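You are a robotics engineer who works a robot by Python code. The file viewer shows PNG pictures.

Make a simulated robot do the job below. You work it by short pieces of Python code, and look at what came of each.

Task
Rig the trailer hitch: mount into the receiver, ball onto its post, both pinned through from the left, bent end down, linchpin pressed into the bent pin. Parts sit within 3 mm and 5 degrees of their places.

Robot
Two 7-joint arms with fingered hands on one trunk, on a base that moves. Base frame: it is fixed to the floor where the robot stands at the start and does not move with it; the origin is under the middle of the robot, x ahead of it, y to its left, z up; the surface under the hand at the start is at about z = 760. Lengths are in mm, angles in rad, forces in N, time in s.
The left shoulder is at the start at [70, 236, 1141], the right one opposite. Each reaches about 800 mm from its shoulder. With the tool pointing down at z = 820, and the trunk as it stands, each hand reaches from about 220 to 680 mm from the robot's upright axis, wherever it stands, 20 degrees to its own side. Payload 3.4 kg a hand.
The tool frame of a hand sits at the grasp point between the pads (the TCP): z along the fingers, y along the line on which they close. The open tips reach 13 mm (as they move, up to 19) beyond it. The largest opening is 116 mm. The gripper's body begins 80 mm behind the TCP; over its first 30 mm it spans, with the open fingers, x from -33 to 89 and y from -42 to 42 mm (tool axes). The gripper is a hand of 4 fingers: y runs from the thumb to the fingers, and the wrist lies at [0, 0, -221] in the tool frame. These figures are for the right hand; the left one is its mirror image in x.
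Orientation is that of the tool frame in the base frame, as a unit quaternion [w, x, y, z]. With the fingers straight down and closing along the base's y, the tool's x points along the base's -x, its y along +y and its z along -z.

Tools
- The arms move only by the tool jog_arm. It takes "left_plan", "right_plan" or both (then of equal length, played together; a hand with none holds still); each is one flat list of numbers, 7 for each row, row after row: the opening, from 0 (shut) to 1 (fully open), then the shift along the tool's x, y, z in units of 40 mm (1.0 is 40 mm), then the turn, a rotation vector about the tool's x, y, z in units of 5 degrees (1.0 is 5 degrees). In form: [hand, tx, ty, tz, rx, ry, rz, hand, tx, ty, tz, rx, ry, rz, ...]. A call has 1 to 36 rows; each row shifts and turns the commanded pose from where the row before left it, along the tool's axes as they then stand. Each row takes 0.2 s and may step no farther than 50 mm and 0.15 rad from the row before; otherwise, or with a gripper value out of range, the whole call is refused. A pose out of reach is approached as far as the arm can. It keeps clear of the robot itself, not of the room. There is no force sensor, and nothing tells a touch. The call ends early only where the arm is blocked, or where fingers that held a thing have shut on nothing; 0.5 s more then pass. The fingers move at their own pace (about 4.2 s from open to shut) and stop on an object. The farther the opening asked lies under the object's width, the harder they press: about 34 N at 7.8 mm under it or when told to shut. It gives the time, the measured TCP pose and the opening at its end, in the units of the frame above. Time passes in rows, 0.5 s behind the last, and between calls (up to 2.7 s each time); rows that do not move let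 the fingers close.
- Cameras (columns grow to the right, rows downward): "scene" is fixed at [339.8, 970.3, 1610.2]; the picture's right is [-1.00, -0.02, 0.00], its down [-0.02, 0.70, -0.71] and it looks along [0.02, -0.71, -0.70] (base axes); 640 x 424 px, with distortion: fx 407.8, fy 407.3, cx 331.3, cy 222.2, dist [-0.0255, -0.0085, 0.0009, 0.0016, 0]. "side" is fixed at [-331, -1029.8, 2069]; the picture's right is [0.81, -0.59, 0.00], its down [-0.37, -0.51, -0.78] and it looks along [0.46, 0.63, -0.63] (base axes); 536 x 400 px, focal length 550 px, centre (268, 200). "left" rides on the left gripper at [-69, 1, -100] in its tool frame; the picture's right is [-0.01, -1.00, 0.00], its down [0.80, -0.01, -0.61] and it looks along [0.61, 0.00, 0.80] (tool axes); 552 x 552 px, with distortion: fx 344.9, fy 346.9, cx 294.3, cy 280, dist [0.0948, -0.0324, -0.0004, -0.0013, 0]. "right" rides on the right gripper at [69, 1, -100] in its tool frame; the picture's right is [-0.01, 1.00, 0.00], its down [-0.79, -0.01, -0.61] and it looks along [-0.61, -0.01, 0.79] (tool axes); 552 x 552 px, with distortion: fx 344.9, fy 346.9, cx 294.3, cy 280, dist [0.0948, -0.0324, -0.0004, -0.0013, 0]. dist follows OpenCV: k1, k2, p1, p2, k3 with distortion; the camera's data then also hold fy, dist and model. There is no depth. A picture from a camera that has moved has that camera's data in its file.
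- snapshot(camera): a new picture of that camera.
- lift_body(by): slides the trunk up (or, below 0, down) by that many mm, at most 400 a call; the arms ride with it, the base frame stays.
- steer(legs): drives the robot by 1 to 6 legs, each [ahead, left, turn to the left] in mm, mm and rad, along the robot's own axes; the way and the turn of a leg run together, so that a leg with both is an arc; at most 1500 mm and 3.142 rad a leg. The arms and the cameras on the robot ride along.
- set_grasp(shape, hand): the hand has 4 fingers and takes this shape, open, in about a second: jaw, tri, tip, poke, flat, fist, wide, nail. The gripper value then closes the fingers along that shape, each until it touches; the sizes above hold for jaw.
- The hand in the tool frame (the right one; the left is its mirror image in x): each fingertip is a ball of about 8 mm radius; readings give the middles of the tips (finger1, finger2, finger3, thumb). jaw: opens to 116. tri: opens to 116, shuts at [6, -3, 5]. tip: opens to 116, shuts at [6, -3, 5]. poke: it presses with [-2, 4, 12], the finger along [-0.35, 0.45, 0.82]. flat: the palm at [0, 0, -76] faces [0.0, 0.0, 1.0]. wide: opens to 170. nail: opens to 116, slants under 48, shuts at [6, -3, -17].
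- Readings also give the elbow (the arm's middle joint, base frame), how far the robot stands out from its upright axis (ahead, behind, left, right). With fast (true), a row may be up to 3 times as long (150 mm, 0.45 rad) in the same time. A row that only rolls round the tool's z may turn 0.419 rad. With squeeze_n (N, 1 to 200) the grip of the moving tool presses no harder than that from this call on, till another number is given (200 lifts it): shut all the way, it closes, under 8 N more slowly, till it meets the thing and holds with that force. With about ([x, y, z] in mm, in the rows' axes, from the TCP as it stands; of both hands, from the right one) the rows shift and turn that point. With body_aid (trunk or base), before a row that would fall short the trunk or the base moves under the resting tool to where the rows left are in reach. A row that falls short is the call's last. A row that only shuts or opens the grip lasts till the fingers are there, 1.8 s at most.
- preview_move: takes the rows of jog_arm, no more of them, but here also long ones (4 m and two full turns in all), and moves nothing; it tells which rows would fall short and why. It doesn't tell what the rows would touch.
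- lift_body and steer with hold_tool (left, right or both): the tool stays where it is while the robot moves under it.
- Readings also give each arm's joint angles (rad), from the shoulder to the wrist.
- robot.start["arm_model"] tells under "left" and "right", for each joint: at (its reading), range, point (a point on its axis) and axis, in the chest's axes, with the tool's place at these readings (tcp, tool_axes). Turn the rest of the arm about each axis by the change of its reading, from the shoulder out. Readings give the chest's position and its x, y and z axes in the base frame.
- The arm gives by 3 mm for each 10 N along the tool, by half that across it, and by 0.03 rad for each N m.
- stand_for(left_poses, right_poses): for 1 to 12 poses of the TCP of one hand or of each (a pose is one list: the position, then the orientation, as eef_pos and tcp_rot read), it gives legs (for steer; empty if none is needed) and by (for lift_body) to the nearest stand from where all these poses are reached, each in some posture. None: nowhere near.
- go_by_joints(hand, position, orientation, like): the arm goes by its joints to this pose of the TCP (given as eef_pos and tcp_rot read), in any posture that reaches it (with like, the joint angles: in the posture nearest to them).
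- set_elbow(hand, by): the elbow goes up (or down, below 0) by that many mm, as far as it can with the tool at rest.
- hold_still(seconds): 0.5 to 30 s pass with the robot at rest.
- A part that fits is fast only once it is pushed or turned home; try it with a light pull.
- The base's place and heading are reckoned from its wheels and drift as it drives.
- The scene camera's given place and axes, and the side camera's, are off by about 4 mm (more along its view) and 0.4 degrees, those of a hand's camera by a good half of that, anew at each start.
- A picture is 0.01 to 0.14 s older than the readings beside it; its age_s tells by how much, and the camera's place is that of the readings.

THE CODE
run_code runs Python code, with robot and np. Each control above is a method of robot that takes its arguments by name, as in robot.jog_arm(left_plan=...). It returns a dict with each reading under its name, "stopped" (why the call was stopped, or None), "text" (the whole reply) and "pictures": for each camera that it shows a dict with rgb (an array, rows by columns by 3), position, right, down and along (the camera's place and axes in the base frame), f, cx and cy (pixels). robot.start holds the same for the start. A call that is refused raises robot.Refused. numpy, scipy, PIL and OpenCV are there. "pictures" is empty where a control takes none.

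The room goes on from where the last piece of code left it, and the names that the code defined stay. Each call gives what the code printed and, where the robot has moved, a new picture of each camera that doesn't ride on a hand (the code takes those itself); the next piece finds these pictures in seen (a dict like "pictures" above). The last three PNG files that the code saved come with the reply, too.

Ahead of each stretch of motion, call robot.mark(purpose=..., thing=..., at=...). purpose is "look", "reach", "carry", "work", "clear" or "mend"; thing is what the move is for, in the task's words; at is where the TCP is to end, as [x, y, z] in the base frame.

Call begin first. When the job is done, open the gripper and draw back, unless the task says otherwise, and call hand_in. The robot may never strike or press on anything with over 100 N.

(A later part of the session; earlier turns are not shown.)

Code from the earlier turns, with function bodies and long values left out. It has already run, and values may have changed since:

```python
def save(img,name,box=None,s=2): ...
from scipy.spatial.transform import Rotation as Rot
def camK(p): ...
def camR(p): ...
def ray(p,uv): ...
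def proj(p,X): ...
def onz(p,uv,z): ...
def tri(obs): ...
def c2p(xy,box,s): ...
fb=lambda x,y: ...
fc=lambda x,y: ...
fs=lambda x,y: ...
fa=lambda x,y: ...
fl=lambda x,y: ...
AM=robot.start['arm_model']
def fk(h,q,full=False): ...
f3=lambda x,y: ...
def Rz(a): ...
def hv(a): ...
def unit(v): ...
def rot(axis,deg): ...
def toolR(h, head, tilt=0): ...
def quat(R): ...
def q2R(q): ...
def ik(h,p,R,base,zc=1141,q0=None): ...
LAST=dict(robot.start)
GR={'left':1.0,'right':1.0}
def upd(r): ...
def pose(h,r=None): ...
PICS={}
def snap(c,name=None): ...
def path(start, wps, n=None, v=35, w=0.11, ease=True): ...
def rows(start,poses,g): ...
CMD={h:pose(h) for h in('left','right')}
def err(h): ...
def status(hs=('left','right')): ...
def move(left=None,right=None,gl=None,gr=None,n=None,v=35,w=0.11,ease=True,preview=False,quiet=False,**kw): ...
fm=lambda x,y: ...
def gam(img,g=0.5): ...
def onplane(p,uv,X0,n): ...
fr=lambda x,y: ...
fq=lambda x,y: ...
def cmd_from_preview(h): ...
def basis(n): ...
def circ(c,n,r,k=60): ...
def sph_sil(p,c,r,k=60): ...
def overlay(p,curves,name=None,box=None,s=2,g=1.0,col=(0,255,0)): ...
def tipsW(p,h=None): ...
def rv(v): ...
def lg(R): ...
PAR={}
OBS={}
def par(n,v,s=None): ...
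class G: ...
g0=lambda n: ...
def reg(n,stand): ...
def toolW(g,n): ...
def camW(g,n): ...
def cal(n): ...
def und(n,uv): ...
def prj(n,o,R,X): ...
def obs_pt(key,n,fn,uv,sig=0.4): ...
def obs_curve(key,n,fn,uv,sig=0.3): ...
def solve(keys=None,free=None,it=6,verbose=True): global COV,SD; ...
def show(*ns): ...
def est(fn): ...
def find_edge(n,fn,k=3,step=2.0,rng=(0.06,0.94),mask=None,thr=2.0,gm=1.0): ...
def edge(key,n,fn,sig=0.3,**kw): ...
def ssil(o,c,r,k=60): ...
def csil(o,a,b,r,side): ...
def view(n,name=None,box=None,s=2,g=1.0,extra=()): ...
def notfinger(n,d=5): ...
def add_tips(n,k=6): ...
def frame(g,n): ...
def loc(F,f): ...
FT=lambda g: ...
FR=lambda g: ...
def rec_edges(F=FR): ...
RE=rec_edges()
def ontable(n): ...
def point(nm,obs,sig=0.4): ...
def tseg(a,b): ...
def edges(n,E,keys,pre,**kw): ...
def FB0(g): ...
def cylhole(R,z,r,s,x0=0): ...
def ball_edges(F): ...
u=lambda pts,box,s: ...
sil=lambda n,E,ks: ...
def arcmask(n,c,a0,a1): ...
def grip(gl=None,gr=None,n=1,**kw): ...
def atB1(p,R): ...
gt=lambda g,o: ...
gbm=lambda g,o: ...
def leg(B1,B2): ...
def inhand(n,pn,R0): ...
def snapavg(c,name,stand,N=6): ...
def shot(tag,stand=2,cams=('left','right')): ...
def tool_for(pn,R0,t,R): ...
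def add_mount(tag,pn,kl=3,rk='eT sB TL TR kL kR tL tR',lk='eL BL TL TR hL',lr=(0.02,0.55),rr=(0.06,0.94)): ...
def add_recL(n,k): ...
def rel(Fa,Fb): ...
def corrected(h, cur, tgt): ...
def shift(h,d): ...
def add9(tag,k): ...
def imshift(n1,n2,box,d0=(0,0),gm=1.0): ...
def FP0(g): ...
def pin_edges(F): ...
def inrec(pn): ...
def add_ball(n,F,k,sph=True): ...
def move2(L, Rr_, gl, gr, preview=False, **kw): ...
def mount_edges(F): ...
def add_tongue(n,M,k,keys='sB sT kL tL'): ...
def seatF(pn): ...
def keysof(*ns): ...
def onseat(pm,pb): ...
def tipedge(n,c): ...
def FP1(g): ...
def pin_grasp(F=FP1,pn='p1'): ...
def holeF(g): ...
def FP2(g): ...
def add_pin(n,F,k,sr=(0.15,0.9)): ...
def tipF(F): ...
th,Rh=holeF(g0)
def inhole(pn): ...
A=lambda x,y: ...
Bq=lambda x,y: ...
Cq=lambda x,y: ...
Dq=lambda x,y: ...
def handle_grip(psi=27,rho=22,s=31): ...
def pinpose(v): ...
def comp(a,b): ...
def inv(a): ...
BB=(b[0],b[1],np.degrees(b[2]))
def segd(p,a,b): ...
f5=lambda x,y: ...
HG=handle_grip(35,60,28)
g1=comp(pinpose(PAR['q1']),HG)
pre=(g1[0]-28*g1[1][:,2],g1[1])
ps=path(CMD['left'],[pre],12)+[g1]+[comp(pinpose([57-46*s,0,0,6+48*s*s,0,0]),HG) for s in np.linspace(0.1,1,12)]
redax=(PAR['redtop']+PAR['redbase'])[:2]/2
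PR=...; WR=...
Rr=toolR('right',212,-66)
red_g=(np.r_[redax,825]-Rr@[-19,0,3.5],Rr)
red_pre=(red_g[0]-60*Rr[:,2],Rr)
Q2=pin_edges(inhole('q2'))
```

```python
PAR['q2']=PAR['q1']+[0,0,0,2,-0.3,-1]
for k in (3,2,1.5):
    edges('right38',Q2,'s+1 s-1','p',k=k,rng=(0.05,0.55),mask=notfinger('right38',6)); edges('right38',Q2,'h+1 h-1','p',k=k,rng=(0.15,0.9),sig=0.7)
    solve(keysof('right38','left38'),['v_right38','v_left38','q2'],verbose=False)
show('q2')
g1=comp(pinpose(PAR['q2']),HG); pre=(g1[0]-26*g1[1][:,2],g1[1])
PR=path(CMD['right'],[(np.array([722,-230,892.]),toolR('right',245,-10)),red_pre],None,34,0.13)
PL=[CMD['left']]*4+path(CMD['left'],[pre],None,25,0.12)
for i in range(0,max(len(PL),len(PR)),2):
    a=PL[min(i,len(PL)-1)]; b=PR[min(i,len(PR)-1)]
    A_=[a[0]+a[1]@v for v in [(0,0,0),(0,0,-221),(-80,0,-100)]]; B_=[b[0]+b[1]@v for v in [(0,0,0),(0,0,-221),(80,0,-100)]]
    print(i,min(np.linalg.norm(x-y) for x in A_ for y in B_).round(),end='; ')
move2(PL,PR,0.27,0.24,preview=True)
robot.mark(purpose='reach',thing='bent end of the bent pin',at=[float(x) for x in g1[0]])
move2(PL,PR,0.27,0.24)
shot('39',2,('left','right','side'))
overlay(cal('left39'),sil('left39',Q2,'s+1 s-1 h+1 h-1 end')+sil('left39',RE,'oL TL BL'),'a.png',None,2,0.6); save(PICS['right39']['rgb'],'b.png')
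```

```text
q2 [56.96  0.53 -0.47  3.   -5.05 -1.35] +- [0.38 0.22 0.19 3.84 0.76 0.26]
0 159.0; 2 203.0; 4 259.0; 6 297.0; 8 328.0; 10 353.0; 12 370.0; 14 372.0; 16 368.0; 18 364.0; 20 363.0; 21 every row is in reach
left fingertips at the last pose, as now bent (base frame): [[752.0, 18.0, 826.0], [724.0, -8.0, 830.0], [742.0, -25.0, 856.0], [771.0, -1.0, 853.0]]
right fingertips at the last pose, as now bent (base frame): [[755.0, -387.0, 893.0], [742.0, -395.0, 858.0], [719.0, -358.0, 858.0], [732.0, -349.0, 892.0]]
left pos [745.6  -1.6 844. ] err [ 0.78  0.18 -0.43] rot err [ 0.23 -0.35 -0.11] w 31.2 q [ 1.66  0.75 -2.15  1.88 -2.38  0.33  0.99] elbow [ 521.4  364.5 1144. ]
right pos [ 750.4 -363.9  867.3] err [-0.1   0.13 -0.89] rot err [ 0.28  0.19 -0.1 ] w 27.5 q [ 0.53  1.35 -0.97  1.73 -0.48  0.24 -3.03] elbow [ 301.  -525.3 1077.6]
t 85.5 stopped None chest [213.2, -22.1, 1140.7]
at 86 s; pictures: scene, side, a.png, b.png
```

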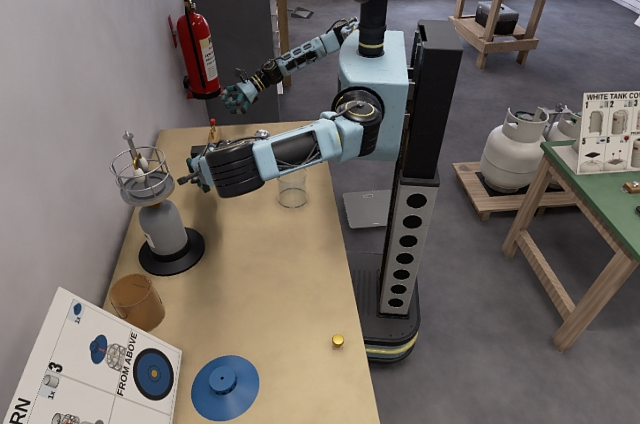

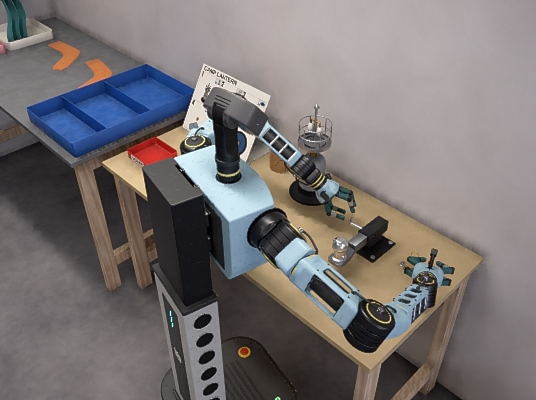

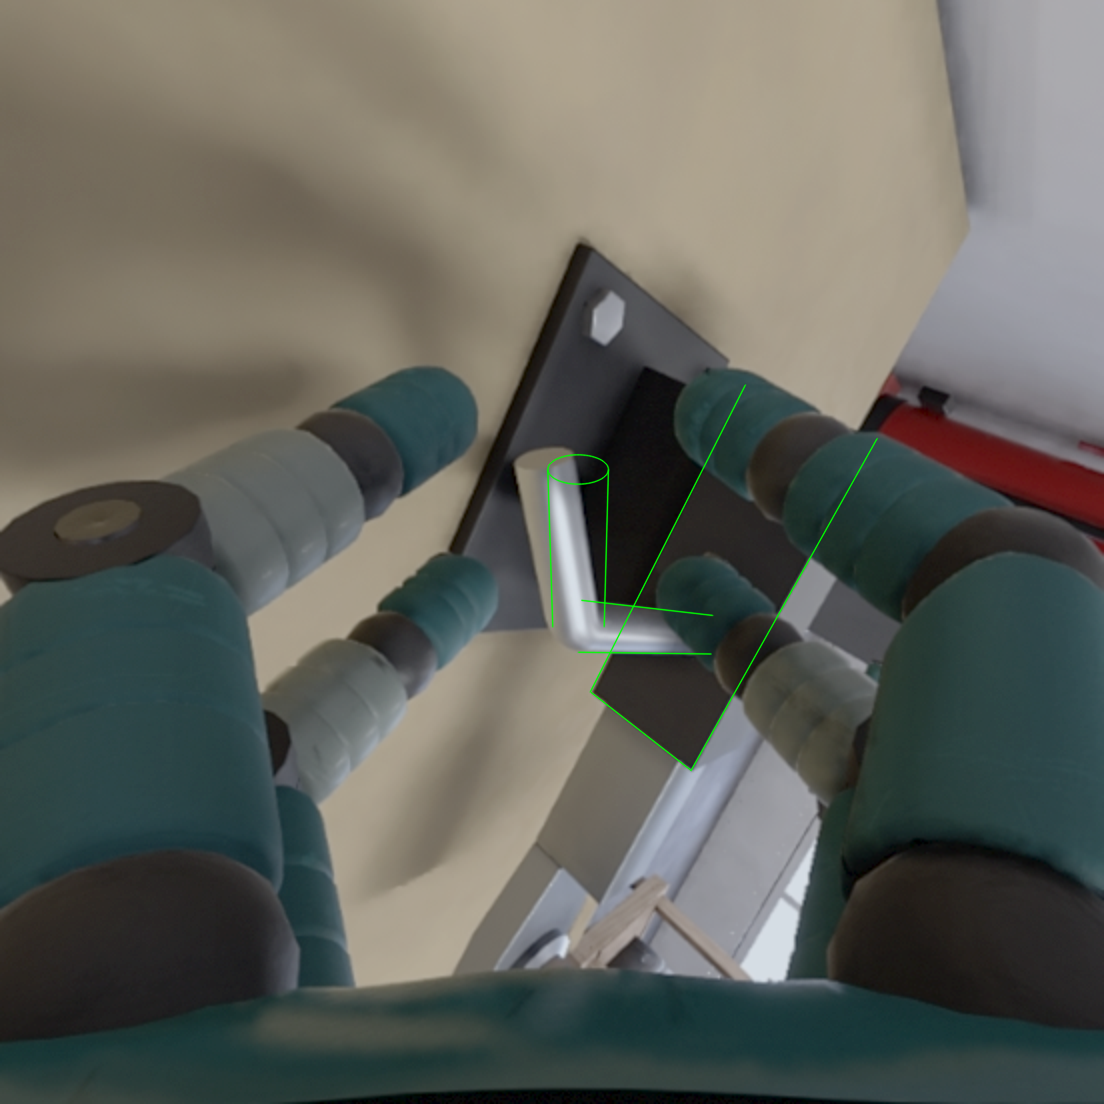

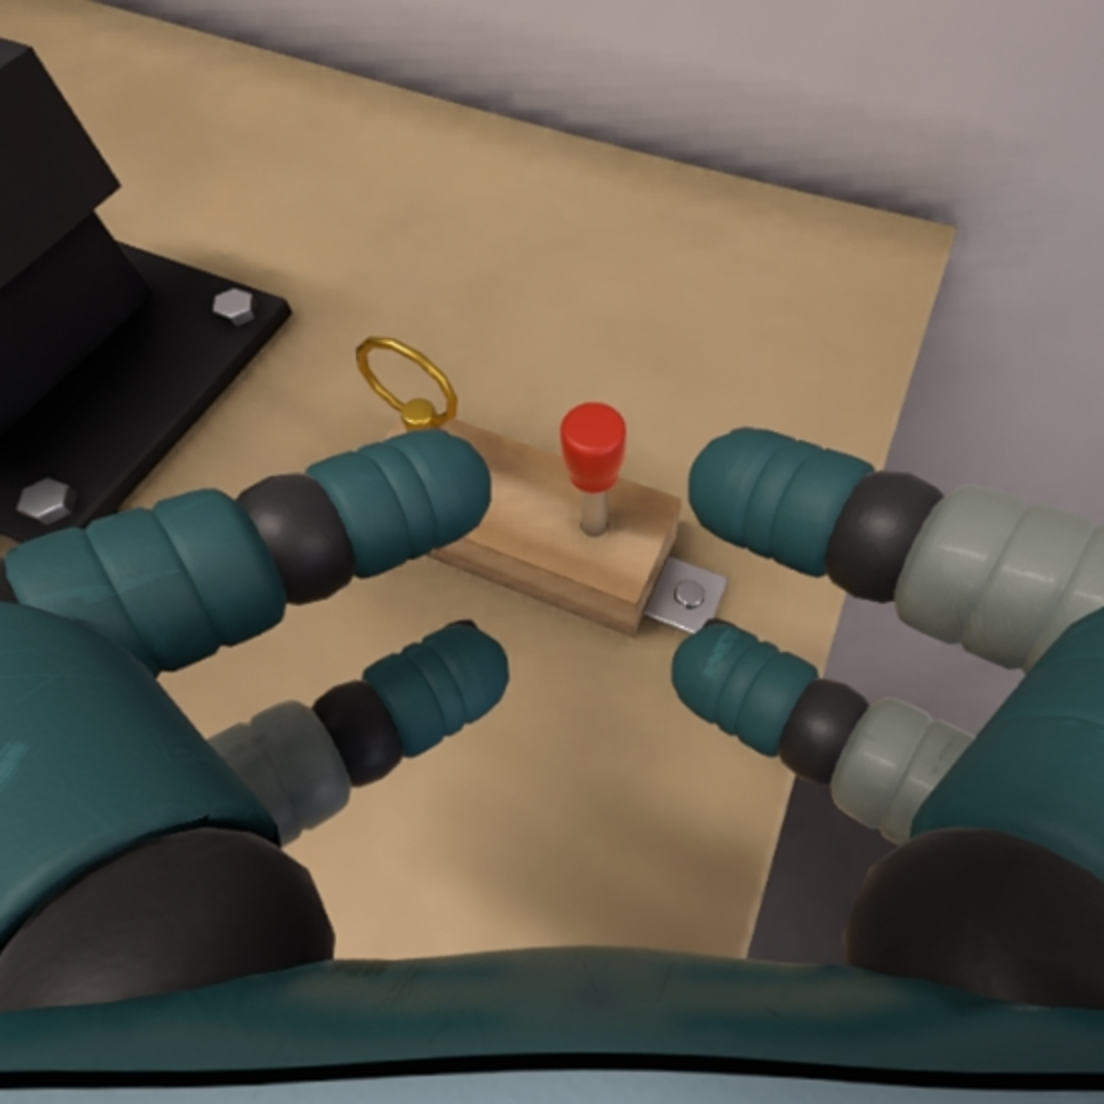

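```python
par('q3',[57,0.2,-0.5,18,-5,-1],[1,0.3,0.2,15,1,1.5]); Q3=pin_edges(inhole('q3'))
point('bFL',[('left39',fl(608,316))],0.8)
for k in (4,2,1.5):
    m=notfinger('left39',6)
    edge('roL','left39',RE['oL'],k=k,thr=1); edge('rBL','left39',RE['BL'],k=k,rng=(0.02,0.1)); edge('rTL','left39',RE['TL'],k=k,rng=(0.02,0.22))
    edges('left39',Q3,'s+1 s-1','p',k=k,rng=(0.2,0.5),mask=m); edges('left39',Q3,'h+1 h-1','p',k=k,rng=(0.22,0.95))
    edge('pend','left39',Q3['end'],k=k,rng=(0,1),mask=arcmask('left39',Q3['end'](g0).mean(0),15,165))
    solve(keysof('left39'),['v_left39','q3'],verbose=False)
show('q3','v_left39'); view('left39','a.png',(220,200,400,400),6,0.6)
```

```text
q3 [57.78  0.48 -0.62 15.43 -6.29 -1.08] +- [0.49 0.2  0.19 0.74 0.47 0.19]
v_left39 [-0.03  0.11 -0.3   0.02 -0.   -0.  ] +- [0.14 0.25 0.14 0.05 0.05 0.05]
at 86 s; pictures: a.png
```

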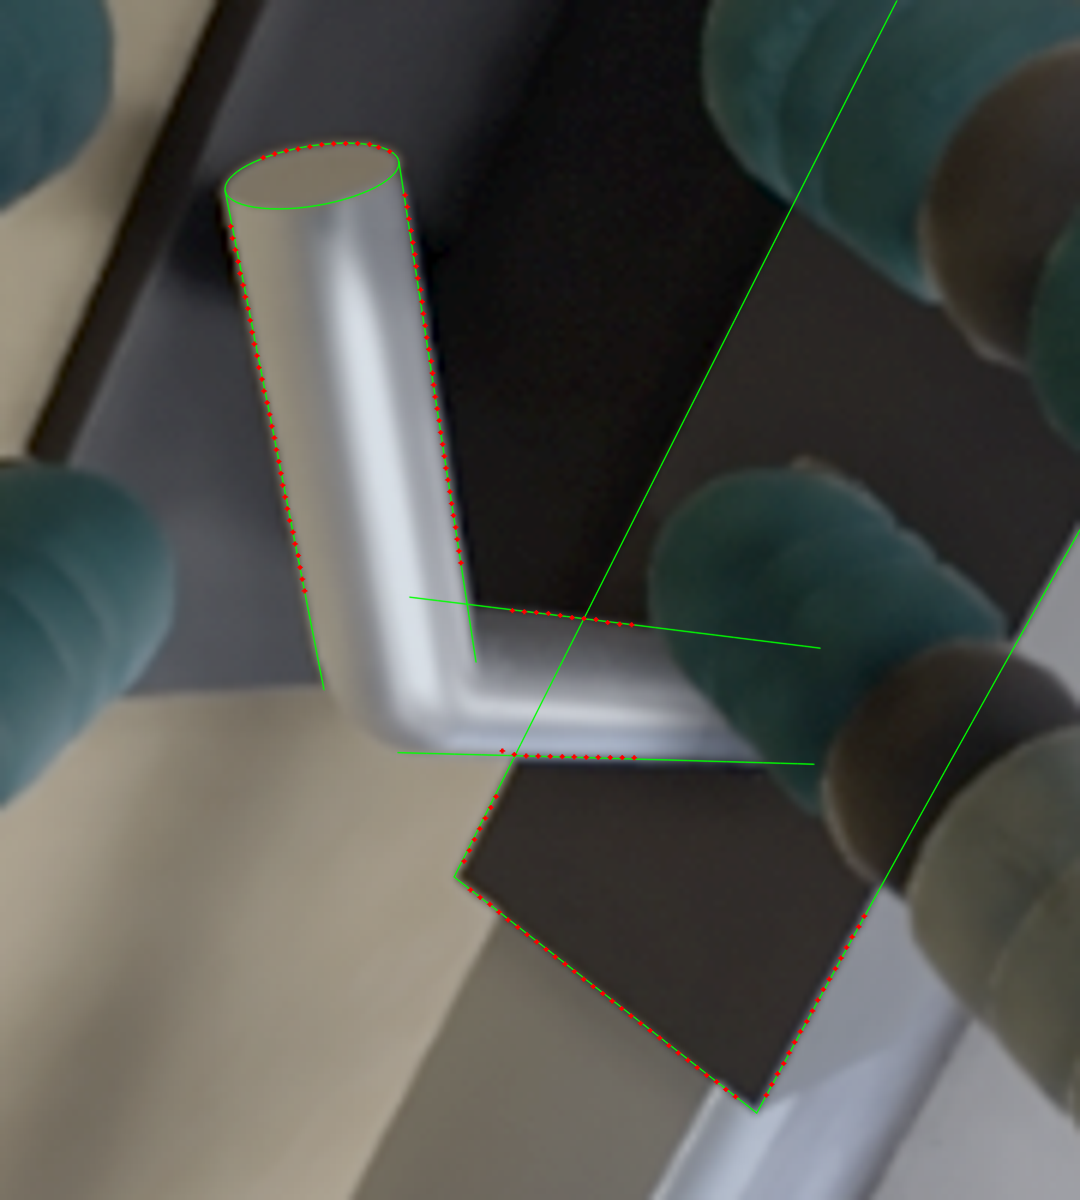

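```python
shot('40')
sil('left40',Q3,'s+1 s-1 h+1 h-1 end')
```

```text
at 86 s; pictures: none, as the robot has not moved
```

```python
overlay(cal('left40'),[np.linspace(*c,10) if len(c)==2 else c for c in sil('left40',Q3,'s+1 s-1 h+1 h-1 end')],'a.png',None,2,0.8)
print(LAST['left_fingertips'])
print([k for k in OBS if k[0]=='left39'])
```

```text
[[-18.9, 24.5, 4.7], [18.5, 22.7, 4.3], [18.6, -22.4, 4.7], [-19.5, -24.3, 4.6]]
[('left39', 'bFL'), ('left39', 'roL'), ('left39', 'rBL'), ('left39', 'rTL'), ('left39', 'ps+1'), ('left39', 'ps-1'), ('left39', 'ph+1'), ('left39', 'ph-1'), ('left39', 'pend')]
at 86 s; pictures: a.png
```

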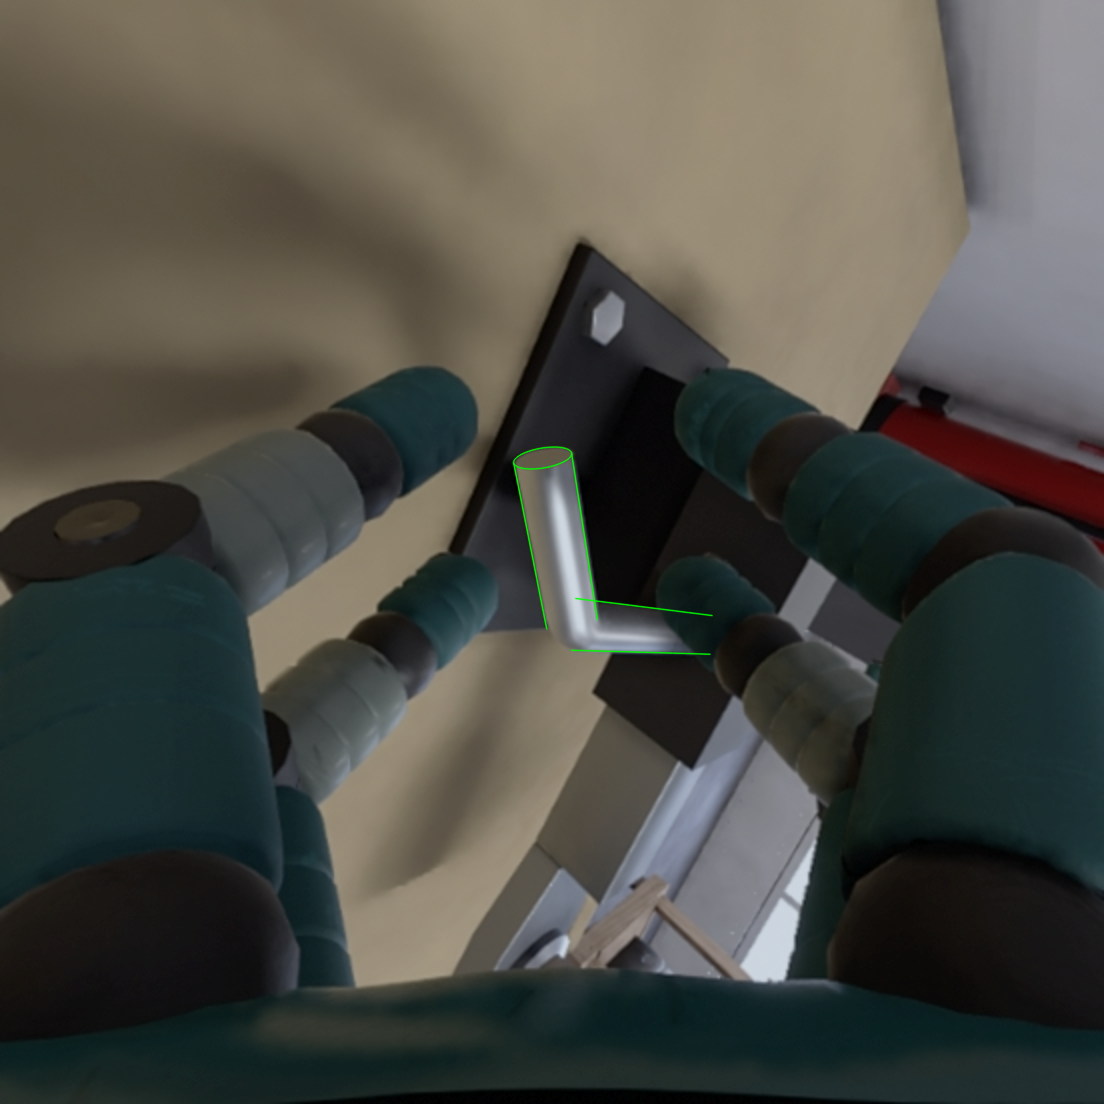

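```python
print(np.array(AM['left']['range']))
v0=np.array(PAR['q3'])+[0.1,0,0,2.5,0,0]
q0=np.array(LAST['left_joint angles'])
for psi,rho in [(35,25),(35,30),(35,35),(45,25),(45,35),(25,25)]:
    HG=handle_grip(psi,rho,28)
    W=[comp(pinpose(v),HG) for v in [v0,[50,0,-0.3,20,0,0],[25,0,-0.3,45,0,0],[10,0,-0.3,75,0,0],[3.5,0,-0.3,90,0,0]]]
    print('--',psi,rho,'turn',np.degrees(np.linalg.norm(Rot.from_matrix(CMD['left'][1].T@W[0][1]).as_rotvec())))
    q=q0
    for w in W:
        r=ik('left',*w,BB,1141,q); q=r[1]; print(w[0],r,'wrist',(w[0]-221*w[1][:,2]).round())
    move(left=W,preview=True)
```

```text
[[-1.15  2.97]
 [-0.4   2.57]
 [-2.57  2.57]
 [ 0.03  2.51]
 [-2.86  2.86]
 [-2.01  2.01]
 [-3.    3.  ]]
-- 35 25 turn 21.728089249756298
[750.29 -14.06 816.67] (0.0, array([ 0.08,  0.29, -0.48,  1.89, -2.75,  0.76,  0.11]), 0.11, array([350., 275., 878.])) wrist [601. 108. 925.]
[748.74 -20.29 825.6 ] (0.0, array([ 0.33,  0.49, -0.76,  1.92, -2.85,  0.88,  0.5 ]), 0.02, array([407., 316., 911.])) wrist [604.  87. 954.]
[745.93 -45.96 812.86] (0.0, array([ 0.78,  0.54, -1.08,  1.7 , -2.26,  0.96,  0.7 ]), 0.6, array([490., 319., 975.])) wrist [666.  71. 983.]
[734.32 -62.82 802.92] (0.0, array([ 1.12,  0.43, -1.4 ,  1.28, -1.45,  1.01,  0.55]), 0.84, array([ 541.,  286., 1034.])) wrist [747.  67. 981.]
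[726.94 -70.46 800.98] (0.0, array([ 1.15,  0.3 , -1.42,  0.98, -1.17,  1.19,  0.43]), 0.7, array([ 550.,  248., 1036.])) wrist [784.  66. 965.]
18 rows: every row is in reach
left fingertips at the last pose, as now bent (base frame): [[703.0, -55.0, 789.0], [704.0, -83.0, 814.0], [748.0, -91.0, 805.0], [749.0, -63.0, 780.0]]
-- 35 30 turn 17.94329654994139
[750.99 -14.38 816.86] (0.0, array([ 0.39,  0.61, -0.85,  1.88, -2.71,  0.69,  0.52]), 0.15, array([416., 343., 930.])) wrist [613. 110. 936.]
[749.46 -20.62 825.72] (0.0, array([ 0.61,  0.64, -1.05,  1.9 , -2.71,  0.85,  0.7 ]), 0.15, array([455., 347., 959.])) wrist [616.  88. 964.]
[746.64 -46.29 812.68] (0.0, array([ 1.1 ,  0.6 , -1.45,  1.64, -2.  ,  0.79,  0.74]), 0.87, array([ 524.,  329., 1035.])) wrist [682.  72. 988.]
[734.85 -63.17 802.45] (0.0, array([ 1.13,  0.39, -1.4 ,  1.17, -1.34,  1.07,  0.43]), 0.79, array([ 545.,  274., 1035.])) wrist [763.  69. 977.]
[727.34 -70.84 800.4 ] (0.0, array([ 1.16,  0.23, -1.44,  0.82, -1.08,  1.26,  0.31]), 0.63, array([ 553.,  230., 1037.])) wrist [799.  68. 957.]
17 rows: every row is in reach
left fingertips at the last pose, as now bent (base frame): [[703.0, -54.0, 790.0], [704.0, -82.0, 815.0], [748.0, -92.0, 804.0], [748.0, -65.0, 778.0]]
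-- 35 35 turn 14.50612597619568
[751.72 -14.77 816.91] (0.0, array([ 0.66,  0.72, -1.12,  1.85, -2.6 ,  0.64,  0.67]), 0.26, array([455., 364., 974.])) wrist [625. 112. 946.]
[750.19 -20.99 825.69] (0.0, array([ 0.79,  0.69, -1.21,  1.87, -2.57,  0.82,  0.73]), 0.3, array([479., 355., 990.])) wrist [629.  89. 974.]
[747.29 -46.68 812.38] (0.0, array([ 1.12,  0.58, -1.45,  1.58, -1.85,  0.82,  0.6 ]), 0.94, array([ 529.,  324., 1039.])) wrist [698.  74. 991.]
[735.28 -63.59 801.89] (0.0, array([ 1.15,  0.34, -1.41,  1.06, -1.25,  1.13,  0.31]), 0.74, array([ 548.,  261., 1036.])) wrist [778.  71. 972.]
[727.61 -71.28 799.76] (0.0, array([ 1.17,  0.13, -1.45,  0.63, -1.  ,  1.36,  0.19]), 0.54, array([ 554.,  204., 1039.])) wrist [812.  69. 948.]
17 rows: every row is in reach
left fingertips at the last pose, as now bent (base frame): [[704.0, -54.0, 789.0], [705.0, -81.0, 816.0], [747.0, -94.0, 803.0], [748.0, -67.0, 776.0]]
-- 45 25 turn 23.1270925054995
[752.37 -15.5  814.76] (0.0, array([ 0.23,  0.54, -0.67,  1.8 , -2.39,  0.48,  0.09]), 0.47, array([385., 333., 910.])) wrist [618. 136. 903.]
[750.74 -21.48 823.45] (0.0, array([ 0.21,  0.43, -0.58,  1.86, -2.54,  0.73,  0.13]), 0.32, array([383., 308., 897.])) wrist [619. 117. 934.]
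[746.86 -47.32 810.14] (0.0, array([ 0.64,  0.56, -0.96,  1.67, -2.12,  0.81,  0.47]), 0.74, array([467., 326., 956.])) wrist [671. 100. 957.]
[733.81 -64.38 800.21] (0.0, array([ 1.  ,  0.49, -1.3 ,  1.32, -1.38,  0.9 ,  0.43]), 0.9, array([ 523.,  303., 1011.])) wrist [738.  94. 954.]
[725.76 -72.12 798.55] (0.0, array([ 1.03,  0.38, -1.32,  1.08, -1.14,  1.07,  0.39]), 0.78, array([ 534.,  273., 1013.])) wrist [769.  92. 940.]
18 rows: every row is in reach
left fingertips at the last pose, as now bent (base frame): [[700.0, -60.0, 785.0], [704.0, -85.0, 814.0], [749.0, -90.0, 806.0], [747.0, -66.0, 777.0]]
-- 45 35 turn 17.88514157347283
[753.33 -16.14 814.8 ] (0.0, array([ 0.52,  0.71, -0.97,  1.77, -2.25,  0.46,  0.24]), 0.61, array([435., 364., 956.])) wrist [639. 140. 922.]
[751.71 -22.11 823.37] (0.0, array([ 0.54,  0.65, -0.92,  1.81, -2.36,  0.68,  0.33]), 0.5, array([442., 351., 952.])) wrist [640. 120. 951.]
[747.72 -47.96 809.71] (0.0, array([ 0.97,  0.63, -1.32,  1.56, -1.73,  0.69,  0.38]), 0.95, array([ 508.,  336., 1014.])) wrist [698. 103. 964.]
[734.36 -65.07 799.45] (0.0, array([ 1.03,  0.42, -1.31,  1.13, -1.2 ,  1.03,  0.24]), 0.82, array([ 532.,  283., 1014.])) wrist [765.  97. 946.]
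[726.1  -72.84 797.71] (0.0, array([ 1.07,  0.28, -1.36,  0.83, -0.97,  1.21,  0.2 ]), 0.68, array([ 543.,  244., 1018.])) wrist [792.  95. 926.]
17 rows: every row is in reach
left fingertips at the last pose, as now bent (base frame): [[701.0, -59.0, 785.0], [704.0, -83.0, 815.0], [748.0, -92.0, 805.0], [746.0, -69.0, 774.0]]
-- 25 25 turn 24.16167963440101
[748.25 -13.18 818.96] (16.9, array([ 0.57,  0.64, -1.04,  1.92, -2.86,  0.87,  0.82]), 0.0, array([447., 346., 952.])) wrist [589.  75. 944.]
[746.82 -19.69 828.07] (0.0, array([ 1.34,  0.61, -1.88,  1.93, -2.86,  0.95,  1.5 ]), 0.0, array([ 539.,  332., 1079.])) wrist [593.  52. 970.]
[745.21 -45.19 815.87] (0.0, array([ 1.24,  0.54, -1.6 ,  1.69, -2.16,  0.93,  1.03]), 0.7, array([ 542.,  311., 1061.])) wrist [ 664.   37. 1004.]
[735.17 -61.81 805.83] (0.0, array([ 1.24,  0.34, -1.5 ,  1.2 , -1.47,  1.13,  0.6 ]), 0.74, array([ 556.,  260., 1056.])) wrist [ 756.   36. 1003.]
[728.5  -69.35 803.54] (0.0, array([ 1.24,  0.16, -1.51,  0.81, -1.19,  1.32,  0.42]), 0.57, array([ 560.,  212., 1056.])) wrist [799.  35. 985.]
18 rows: left hand would fall short: row 5 (row 5: joint 5 at its end (1 is at the shoulder); short by 4.0 mm and 0.07 rad; another posture of the arm reaches the last pose; with body_aid the robot looks for a place from which the rows are in reach)
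left fingertips at the last pose, as now bent (base frame): [[706.0, -50.0, 795.0], [704.0, -82.0, 815.0], [748.0, -92.0, 804.0], [751.0, -61.0, 783.0]]
at 86 s; pictures: scene, side
```

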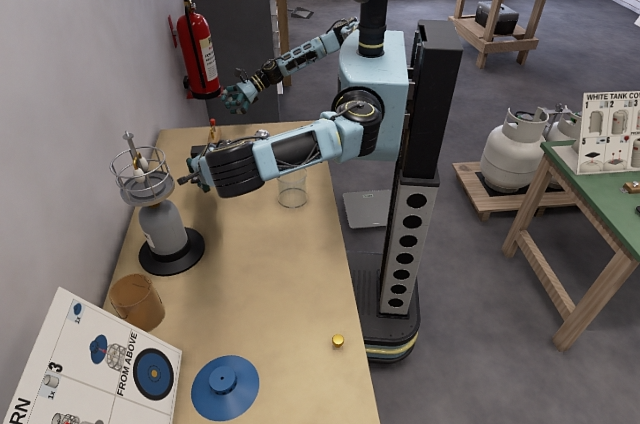

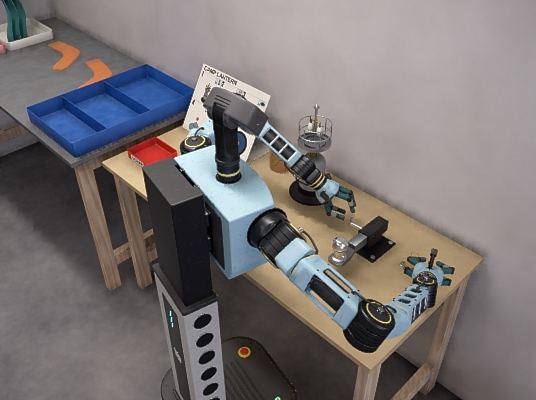

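```python
shot('40',2,('scene','side'))
L0=np.array([785,232.])
cs=[circ([*L0,z],[0,0,1],r) for z,r in [(980,60),(1062,60),(760,75),(880,49)]]+[np.array([[*L0,760],[*L0,1140]])]
for h in ('left','right'):
    p,R=pose(h); cs.append((np.array([LAST[h+'_elbow'],p-221*R[:,2],p]),(255,0,0)))
a=overlay(cal('scene40'),cs,'a.png',(80,0,380,300),3.6)
b=overlay(cal('side40'),cs,'b.png',(200,80,480,360),3.9)
```

```text
at 86 s; pictures: a.png, b.png
```

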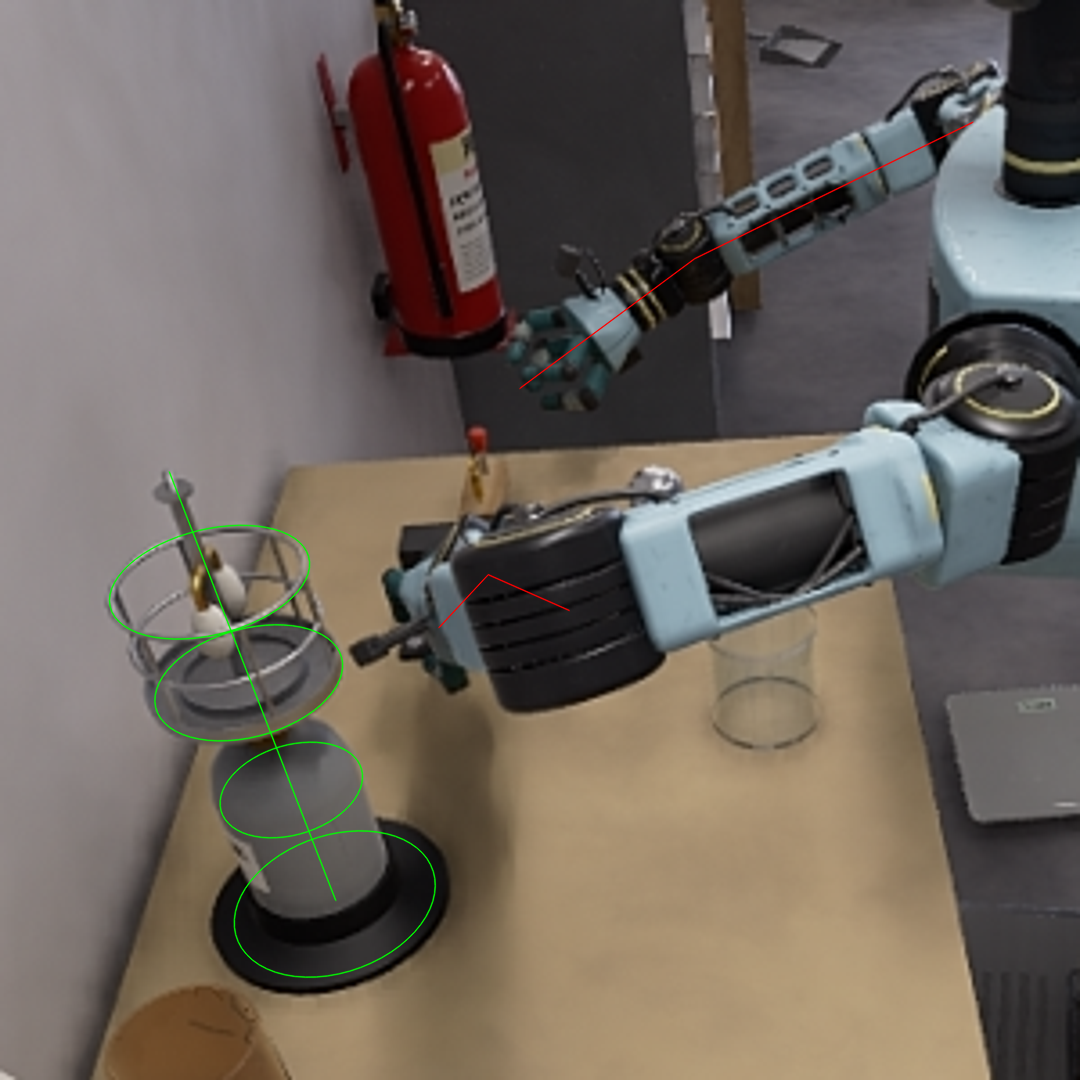

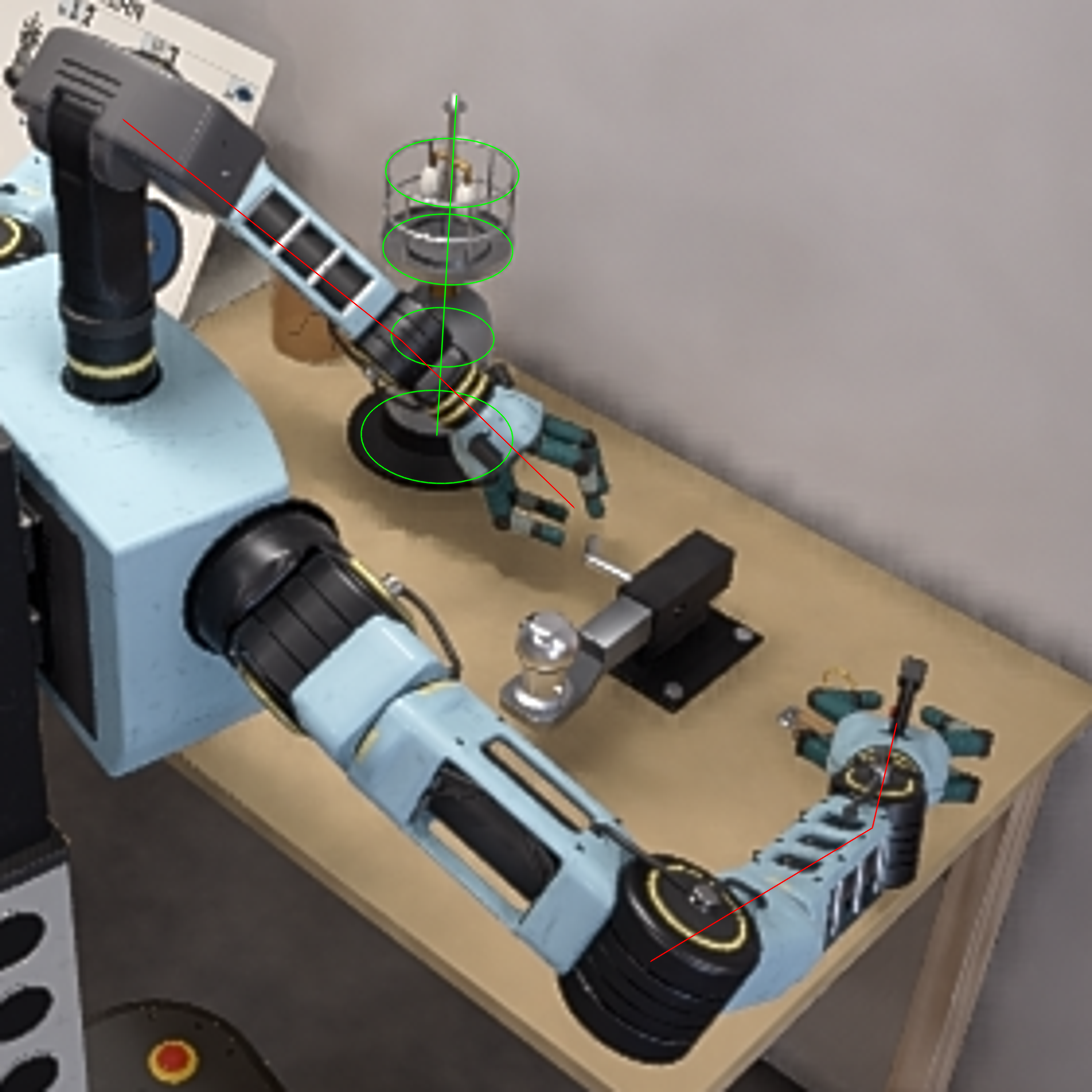

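```python
def segd(p,a,b):
    t=np.clip((p-a)@(b-a)/((b-a)@(b-a)),0,1); return np.linalg.norm(p-a-t*(b-a))
def pinclear(T,F,w):
    be=np.radians(PAR['pd'][3]); a=F[0]; b=a+F[1]@[77.85,0,0]; c=a+F[1]@np.array([-np.cos(be),np.sin(be),0])*43.2
    out=[]
    for x in (19,-19):
        for s in (1,-1):
            p=T[0]+T[1]@[x,s*(w/2+8),4.3]; out.append(min(segd(p,a,b),segd(p,a,c))-14.3)
    return np.round(out,1)
for psi,rho in [(31,31)]:
    HG=handle_grip(psi,rho,28)
    W=[comp(pinpose(v),HG) for v in [v0,[52,0,-0.3,24,-0.5,0],[25,0,-0.3,45,0,0],[10,0,-0.3,75,0,0],[3.5,0,-0.3,90,0,0]]]
    q=q0
    for w in W:
        r=ik('left',*w,BB,1141,q); q=r[1]; print(w[0],r,'wrist',(w[0]-221*w[1][:,2]).round())
    move(left=W,preview=True)
    move(left=W[:1],preview=True)
    for T in path(CMD['left'],W[:1],8): print(pinclear(T,pinpose(v0),30))
print(toolW(g0,'left39')[0]-PICS['left39']['tool'][0], PICS['left39']['tool'][0]-CMD['left'][0])
```

```text
[750.44 -14.05 817.81] (0.0, array([ 0.52,  0.65, -0.99,  1.89, -2.78,  0.77,  0.7 ]), 0.08, array([438., 350., 948.])) wrist [611.  98. 947.]
[748.1  -18.58 823.77] (0.0, array([ 0.9 ,  0.69, -1.33,  1.88, -2.61,  0.87,  0.9 ]), 0.26, array([ 492.,  353., 1006.])) wrist [624.  80. 978.]
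[746.59 -46.   813.8 ] (0.0, array([ 1.17,  0.57, -1.51,  1.63, -1.98,  0.85,  0.77]), 0.88, array([ 534.,  320., 1048.])) wrist [685.  60. 998.]
[735.36 -62.8  803.42] (0.0, array([ 1.18,  0.34, -1.44,  1.11, -1.34,  1.13,  0.42]), 0.75, array([ 551.,  261., 1044.])) wrist [771.  57. 986.]
[728.08 -70.43 801.19] (0.0, array([ 1.2 ,  0.15, -1.47,  0.7 , -1.07,  1.34,  0.28]), 0.55, array([ 557.,  208., 1046.])) wrist [808.  56. 964.]
17 rows: every row is in reach
left fingertips at the last pose, as now bent (base frame): [[705.0, -52.0, 791.0], [704.0, -81.0, 816.0], [747.0, -93.0, 804.0], [749.0, -64.0, 779.0]]
5 rows: every row is in reach
left fingertips at the last pose, as now bent (base frame): [[751.0, 5.0, 793.0], [730.0, -26.0, 799.0], [756.0, -37.0, 836.0], [778.0, -6.0, 831.0]]
[17.9 24.9 26.8 35.5]
[14.8 22.2 24.6 33. ]
[11.5 19.  22.2 30. ]
[ 9.  16.  20.3 27. ]
[ 7.5 13.3 19.1 24.3]
[ 7.3 10.9 18.6 21.7]
[ 8.1  9.4 18.7 19.8]
[ 8.7  8.7 18.9 18.9]
[-0.03  0.11 -0.3 ] [ 1.18 -0.68 -0.59]
at 86 s; pictures: scene, side
```

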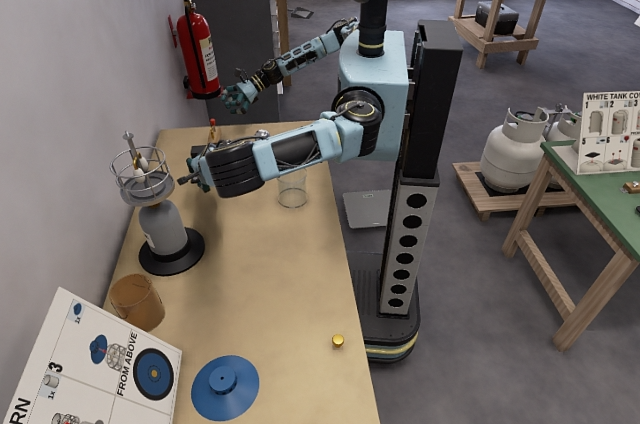

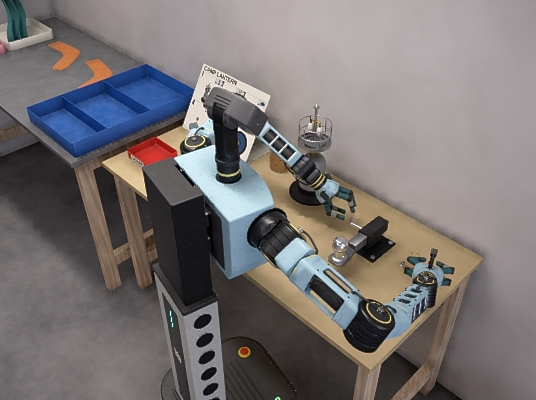

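```python
HG=handle_grip(31,31,28); offL=np.array([1.0,-0.3,-0.8])
v0=np.array(PAR['q3'])+[0.1,0,0,3.0,0,0]
T=comp(pinpose(v0),HG); T=(T[0]-offL,T[1])
robot.mark(purpose='reach',thing='bent pin',at=T[0].tolist())
P=path(CMD['left'],[T],5)+[T]
pl=rows(CMD['left'],P,[0.27,0.27,0.25,0.22,0.2,0.0])
pl[-6:]=[0]*6
r=upd(robot.jog_arm(left_plan=pl,squeeze_n=15)); CMD['left']=T; GR['left']=0.0
status(['left']); print(LAST['left_fingertips']); print(r['text'][:600])
shot('41')
overlay(cal('left41'),[np.linspace(*c,10) if len(c)==2 else c for c in sil('left41',Q3,'s+1 s-1 h+1 h-1 end')],'a.png',None,2,0.8)
```

```text
left pos [750.1 -13.2 818.1] err [ 0.71  0.58 -0.23] rot err [ 0.36  0.17 -0.25] w 0.1 q [ 1.06  0.77 -1.6   1.89 -2.85  0.65  1.23] elbow [ 495.4  370.4 1033.2]
t 88.3 stopped None chest [213.0, -22.1, 1140.4]
[[-19.3, 7.9, 4.1], [19.2, 10.8, 5.0], [19.0, -14.0, 5.4], [-19.3, -5.6, 4.2]]
time: 88.3
left_eef_pos: [750.1, -13.2, 818.1]
left_tcp_rot: [0.158, -0.45, 0.771, -0.421]
left_gripper_width: 0.1
left_shape: jaw
left_fingertips: [[-19.3, 7.9, 4.1], [19.2, 10.8, 5.0], [19.0, -14.0, 5.4], [-19.3, -5.6, 4.2]]
left_joint angles: [1.063, 0.773, -1.6, 1.894, -2.855, 0.646, 1.229]
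left_elbow: [495.4, 370.4, 1033.2]
right_eef_pos: [750.4, -364.0, 867.6]
right_tcp_rot: [-0.152, 0.807, 0.229, 0.523]
right_gripper_width: 27.5
right_shape: nail
right_fingertips: [[18.8, 22.0, -18.3], [-19.4, 21.6, -17.3], [-19.2, -22.3, -17.8], [19.1, -22.4, -16.9]]
right_joint angles: [0.538, 1.354,
at 88 s; pictures: scene, side, a.png
```

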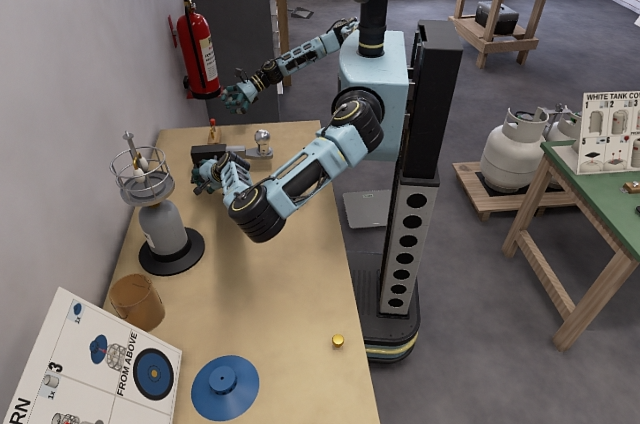

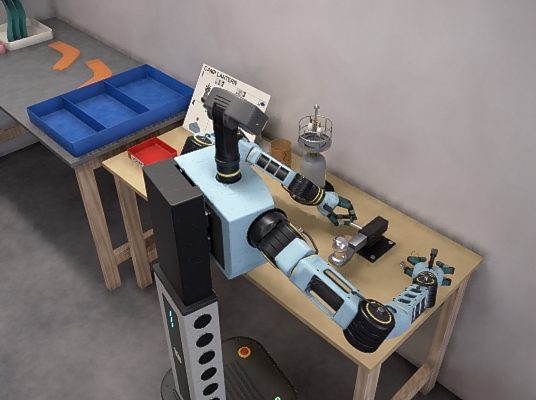

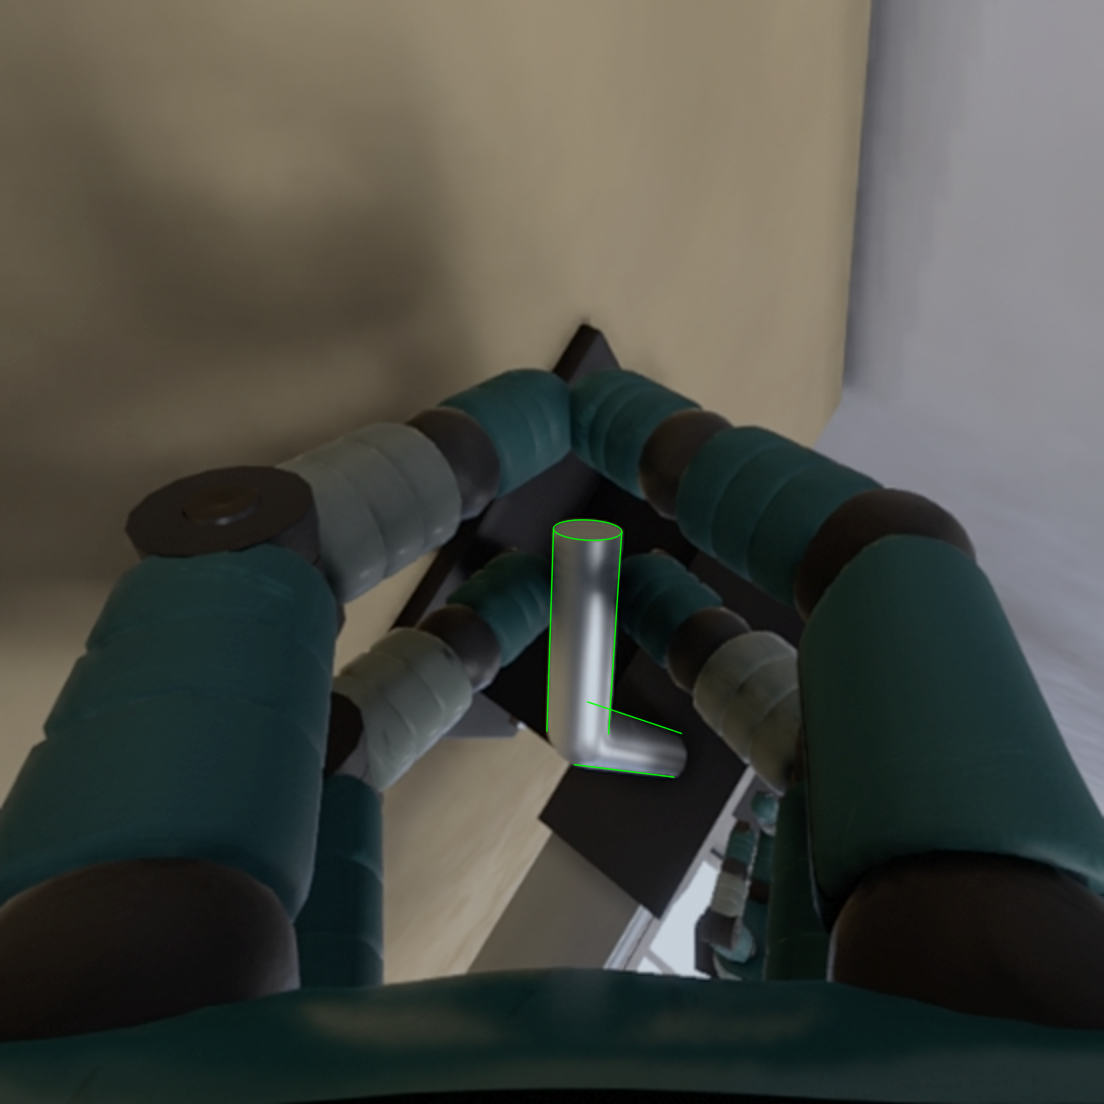

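```python
n='left41'; par('q4',PAR['q3'],[2,0.3,0.3,5,2,2]); Q4=pin_edges(inhole('q4'))
nf=notfinger(n,3)
edges(n,Q4,'h+1 h-1',"p",k=10,rng=(0.05,0.95),mask=nf)
view(n,'a.png',(220,220,420,480),4,0.6,extra=[np.linspace(*c,10) if len(c)==2 else c for c in sil(n,RE,'oL TL BL hL')])
```

```text
(n, fn, k=3, step=2.0, rng=(0.06, 0.94), mask=None, thr=2.0, gm=1.0)
at 88 s; pictures: a.png
```

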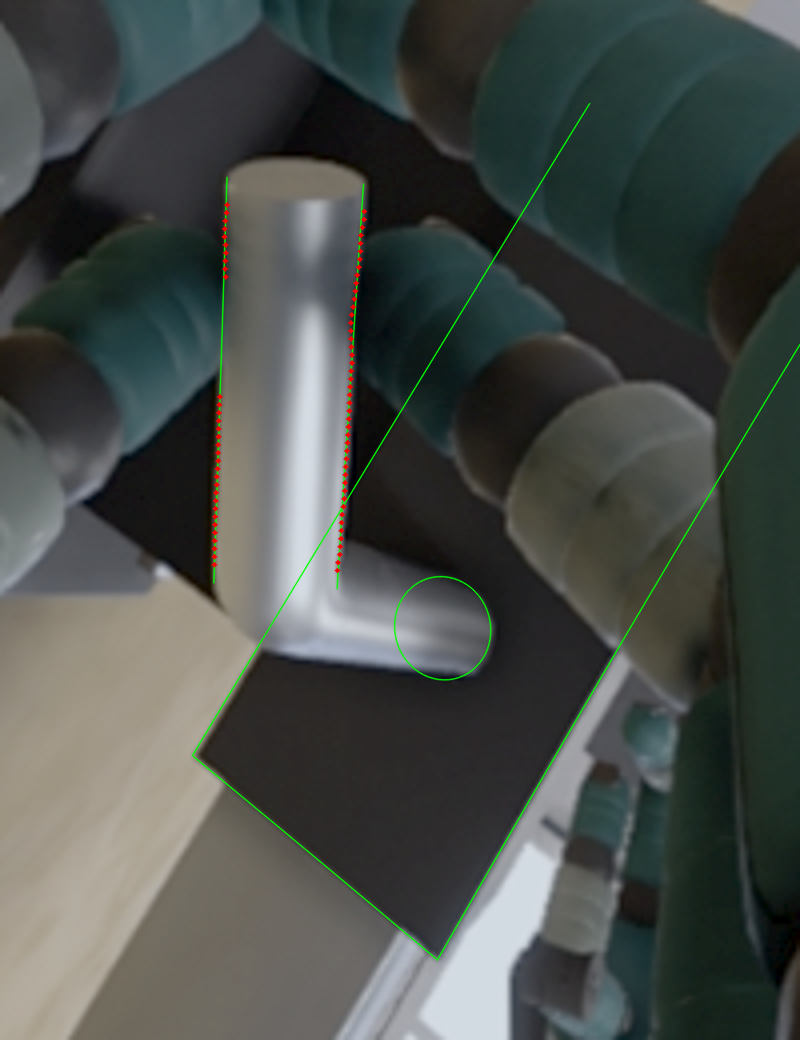

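```python
n='left41'
edges(n,Q4,'h+1 h-1',"p",k=2,rng=(0.1,0.95),mask=nf,gm=0.6)
edges(n,Q4,'s+1 s-1',"p",k=2,rng=(0.2,0.65),gm=0.6)
edges(n,Q4,'end',"p",k=2,gm=0.6,rng=(0,1))
edge('roL',n,RE['oL'],k=2); edge('rTL',n,RE['TL'],k=2,rng=(0.03,0.45)); edge('rBL',n,RE['BL'],k=2,rng=(0.02,0.15))
solve(keysof(n),['q4','v_'+n]); print(PAR['q4'],SD['q4'],PAR['v_'+n])
def handle_in_tool(n,pn):
    t,R=toolW(g0,n); F=inhole(pn)(g0); be=np.radians(PAR['pd'][3])
    a=R.T@(F[0]-t); d=R.T@F[1]@np.array([-np.cos(be),np.sin(be),0]); s=(19-a[0])/d[0]
    print('s',s,'at',a+s*d,'dir',d)
handle_in_tool(n,'q4')
view(n,'a.png',(220,220,420,480),4,0.6)
```

```text
median rms 0.305 worst []
[59.38  0.49 -0.57 15.27 -5.84 -1.04] [0.52 0.17 0.27 0.43 0.4  0.17] [ 0.04  0.11 -0.21  0.01 -0.01 -0.  ]
s 27.390011760420514 at [19.   -0.96  0.9 ] dir [-0.95 -0.04  0.3 ]
at 88 s; pictures: a.png
```

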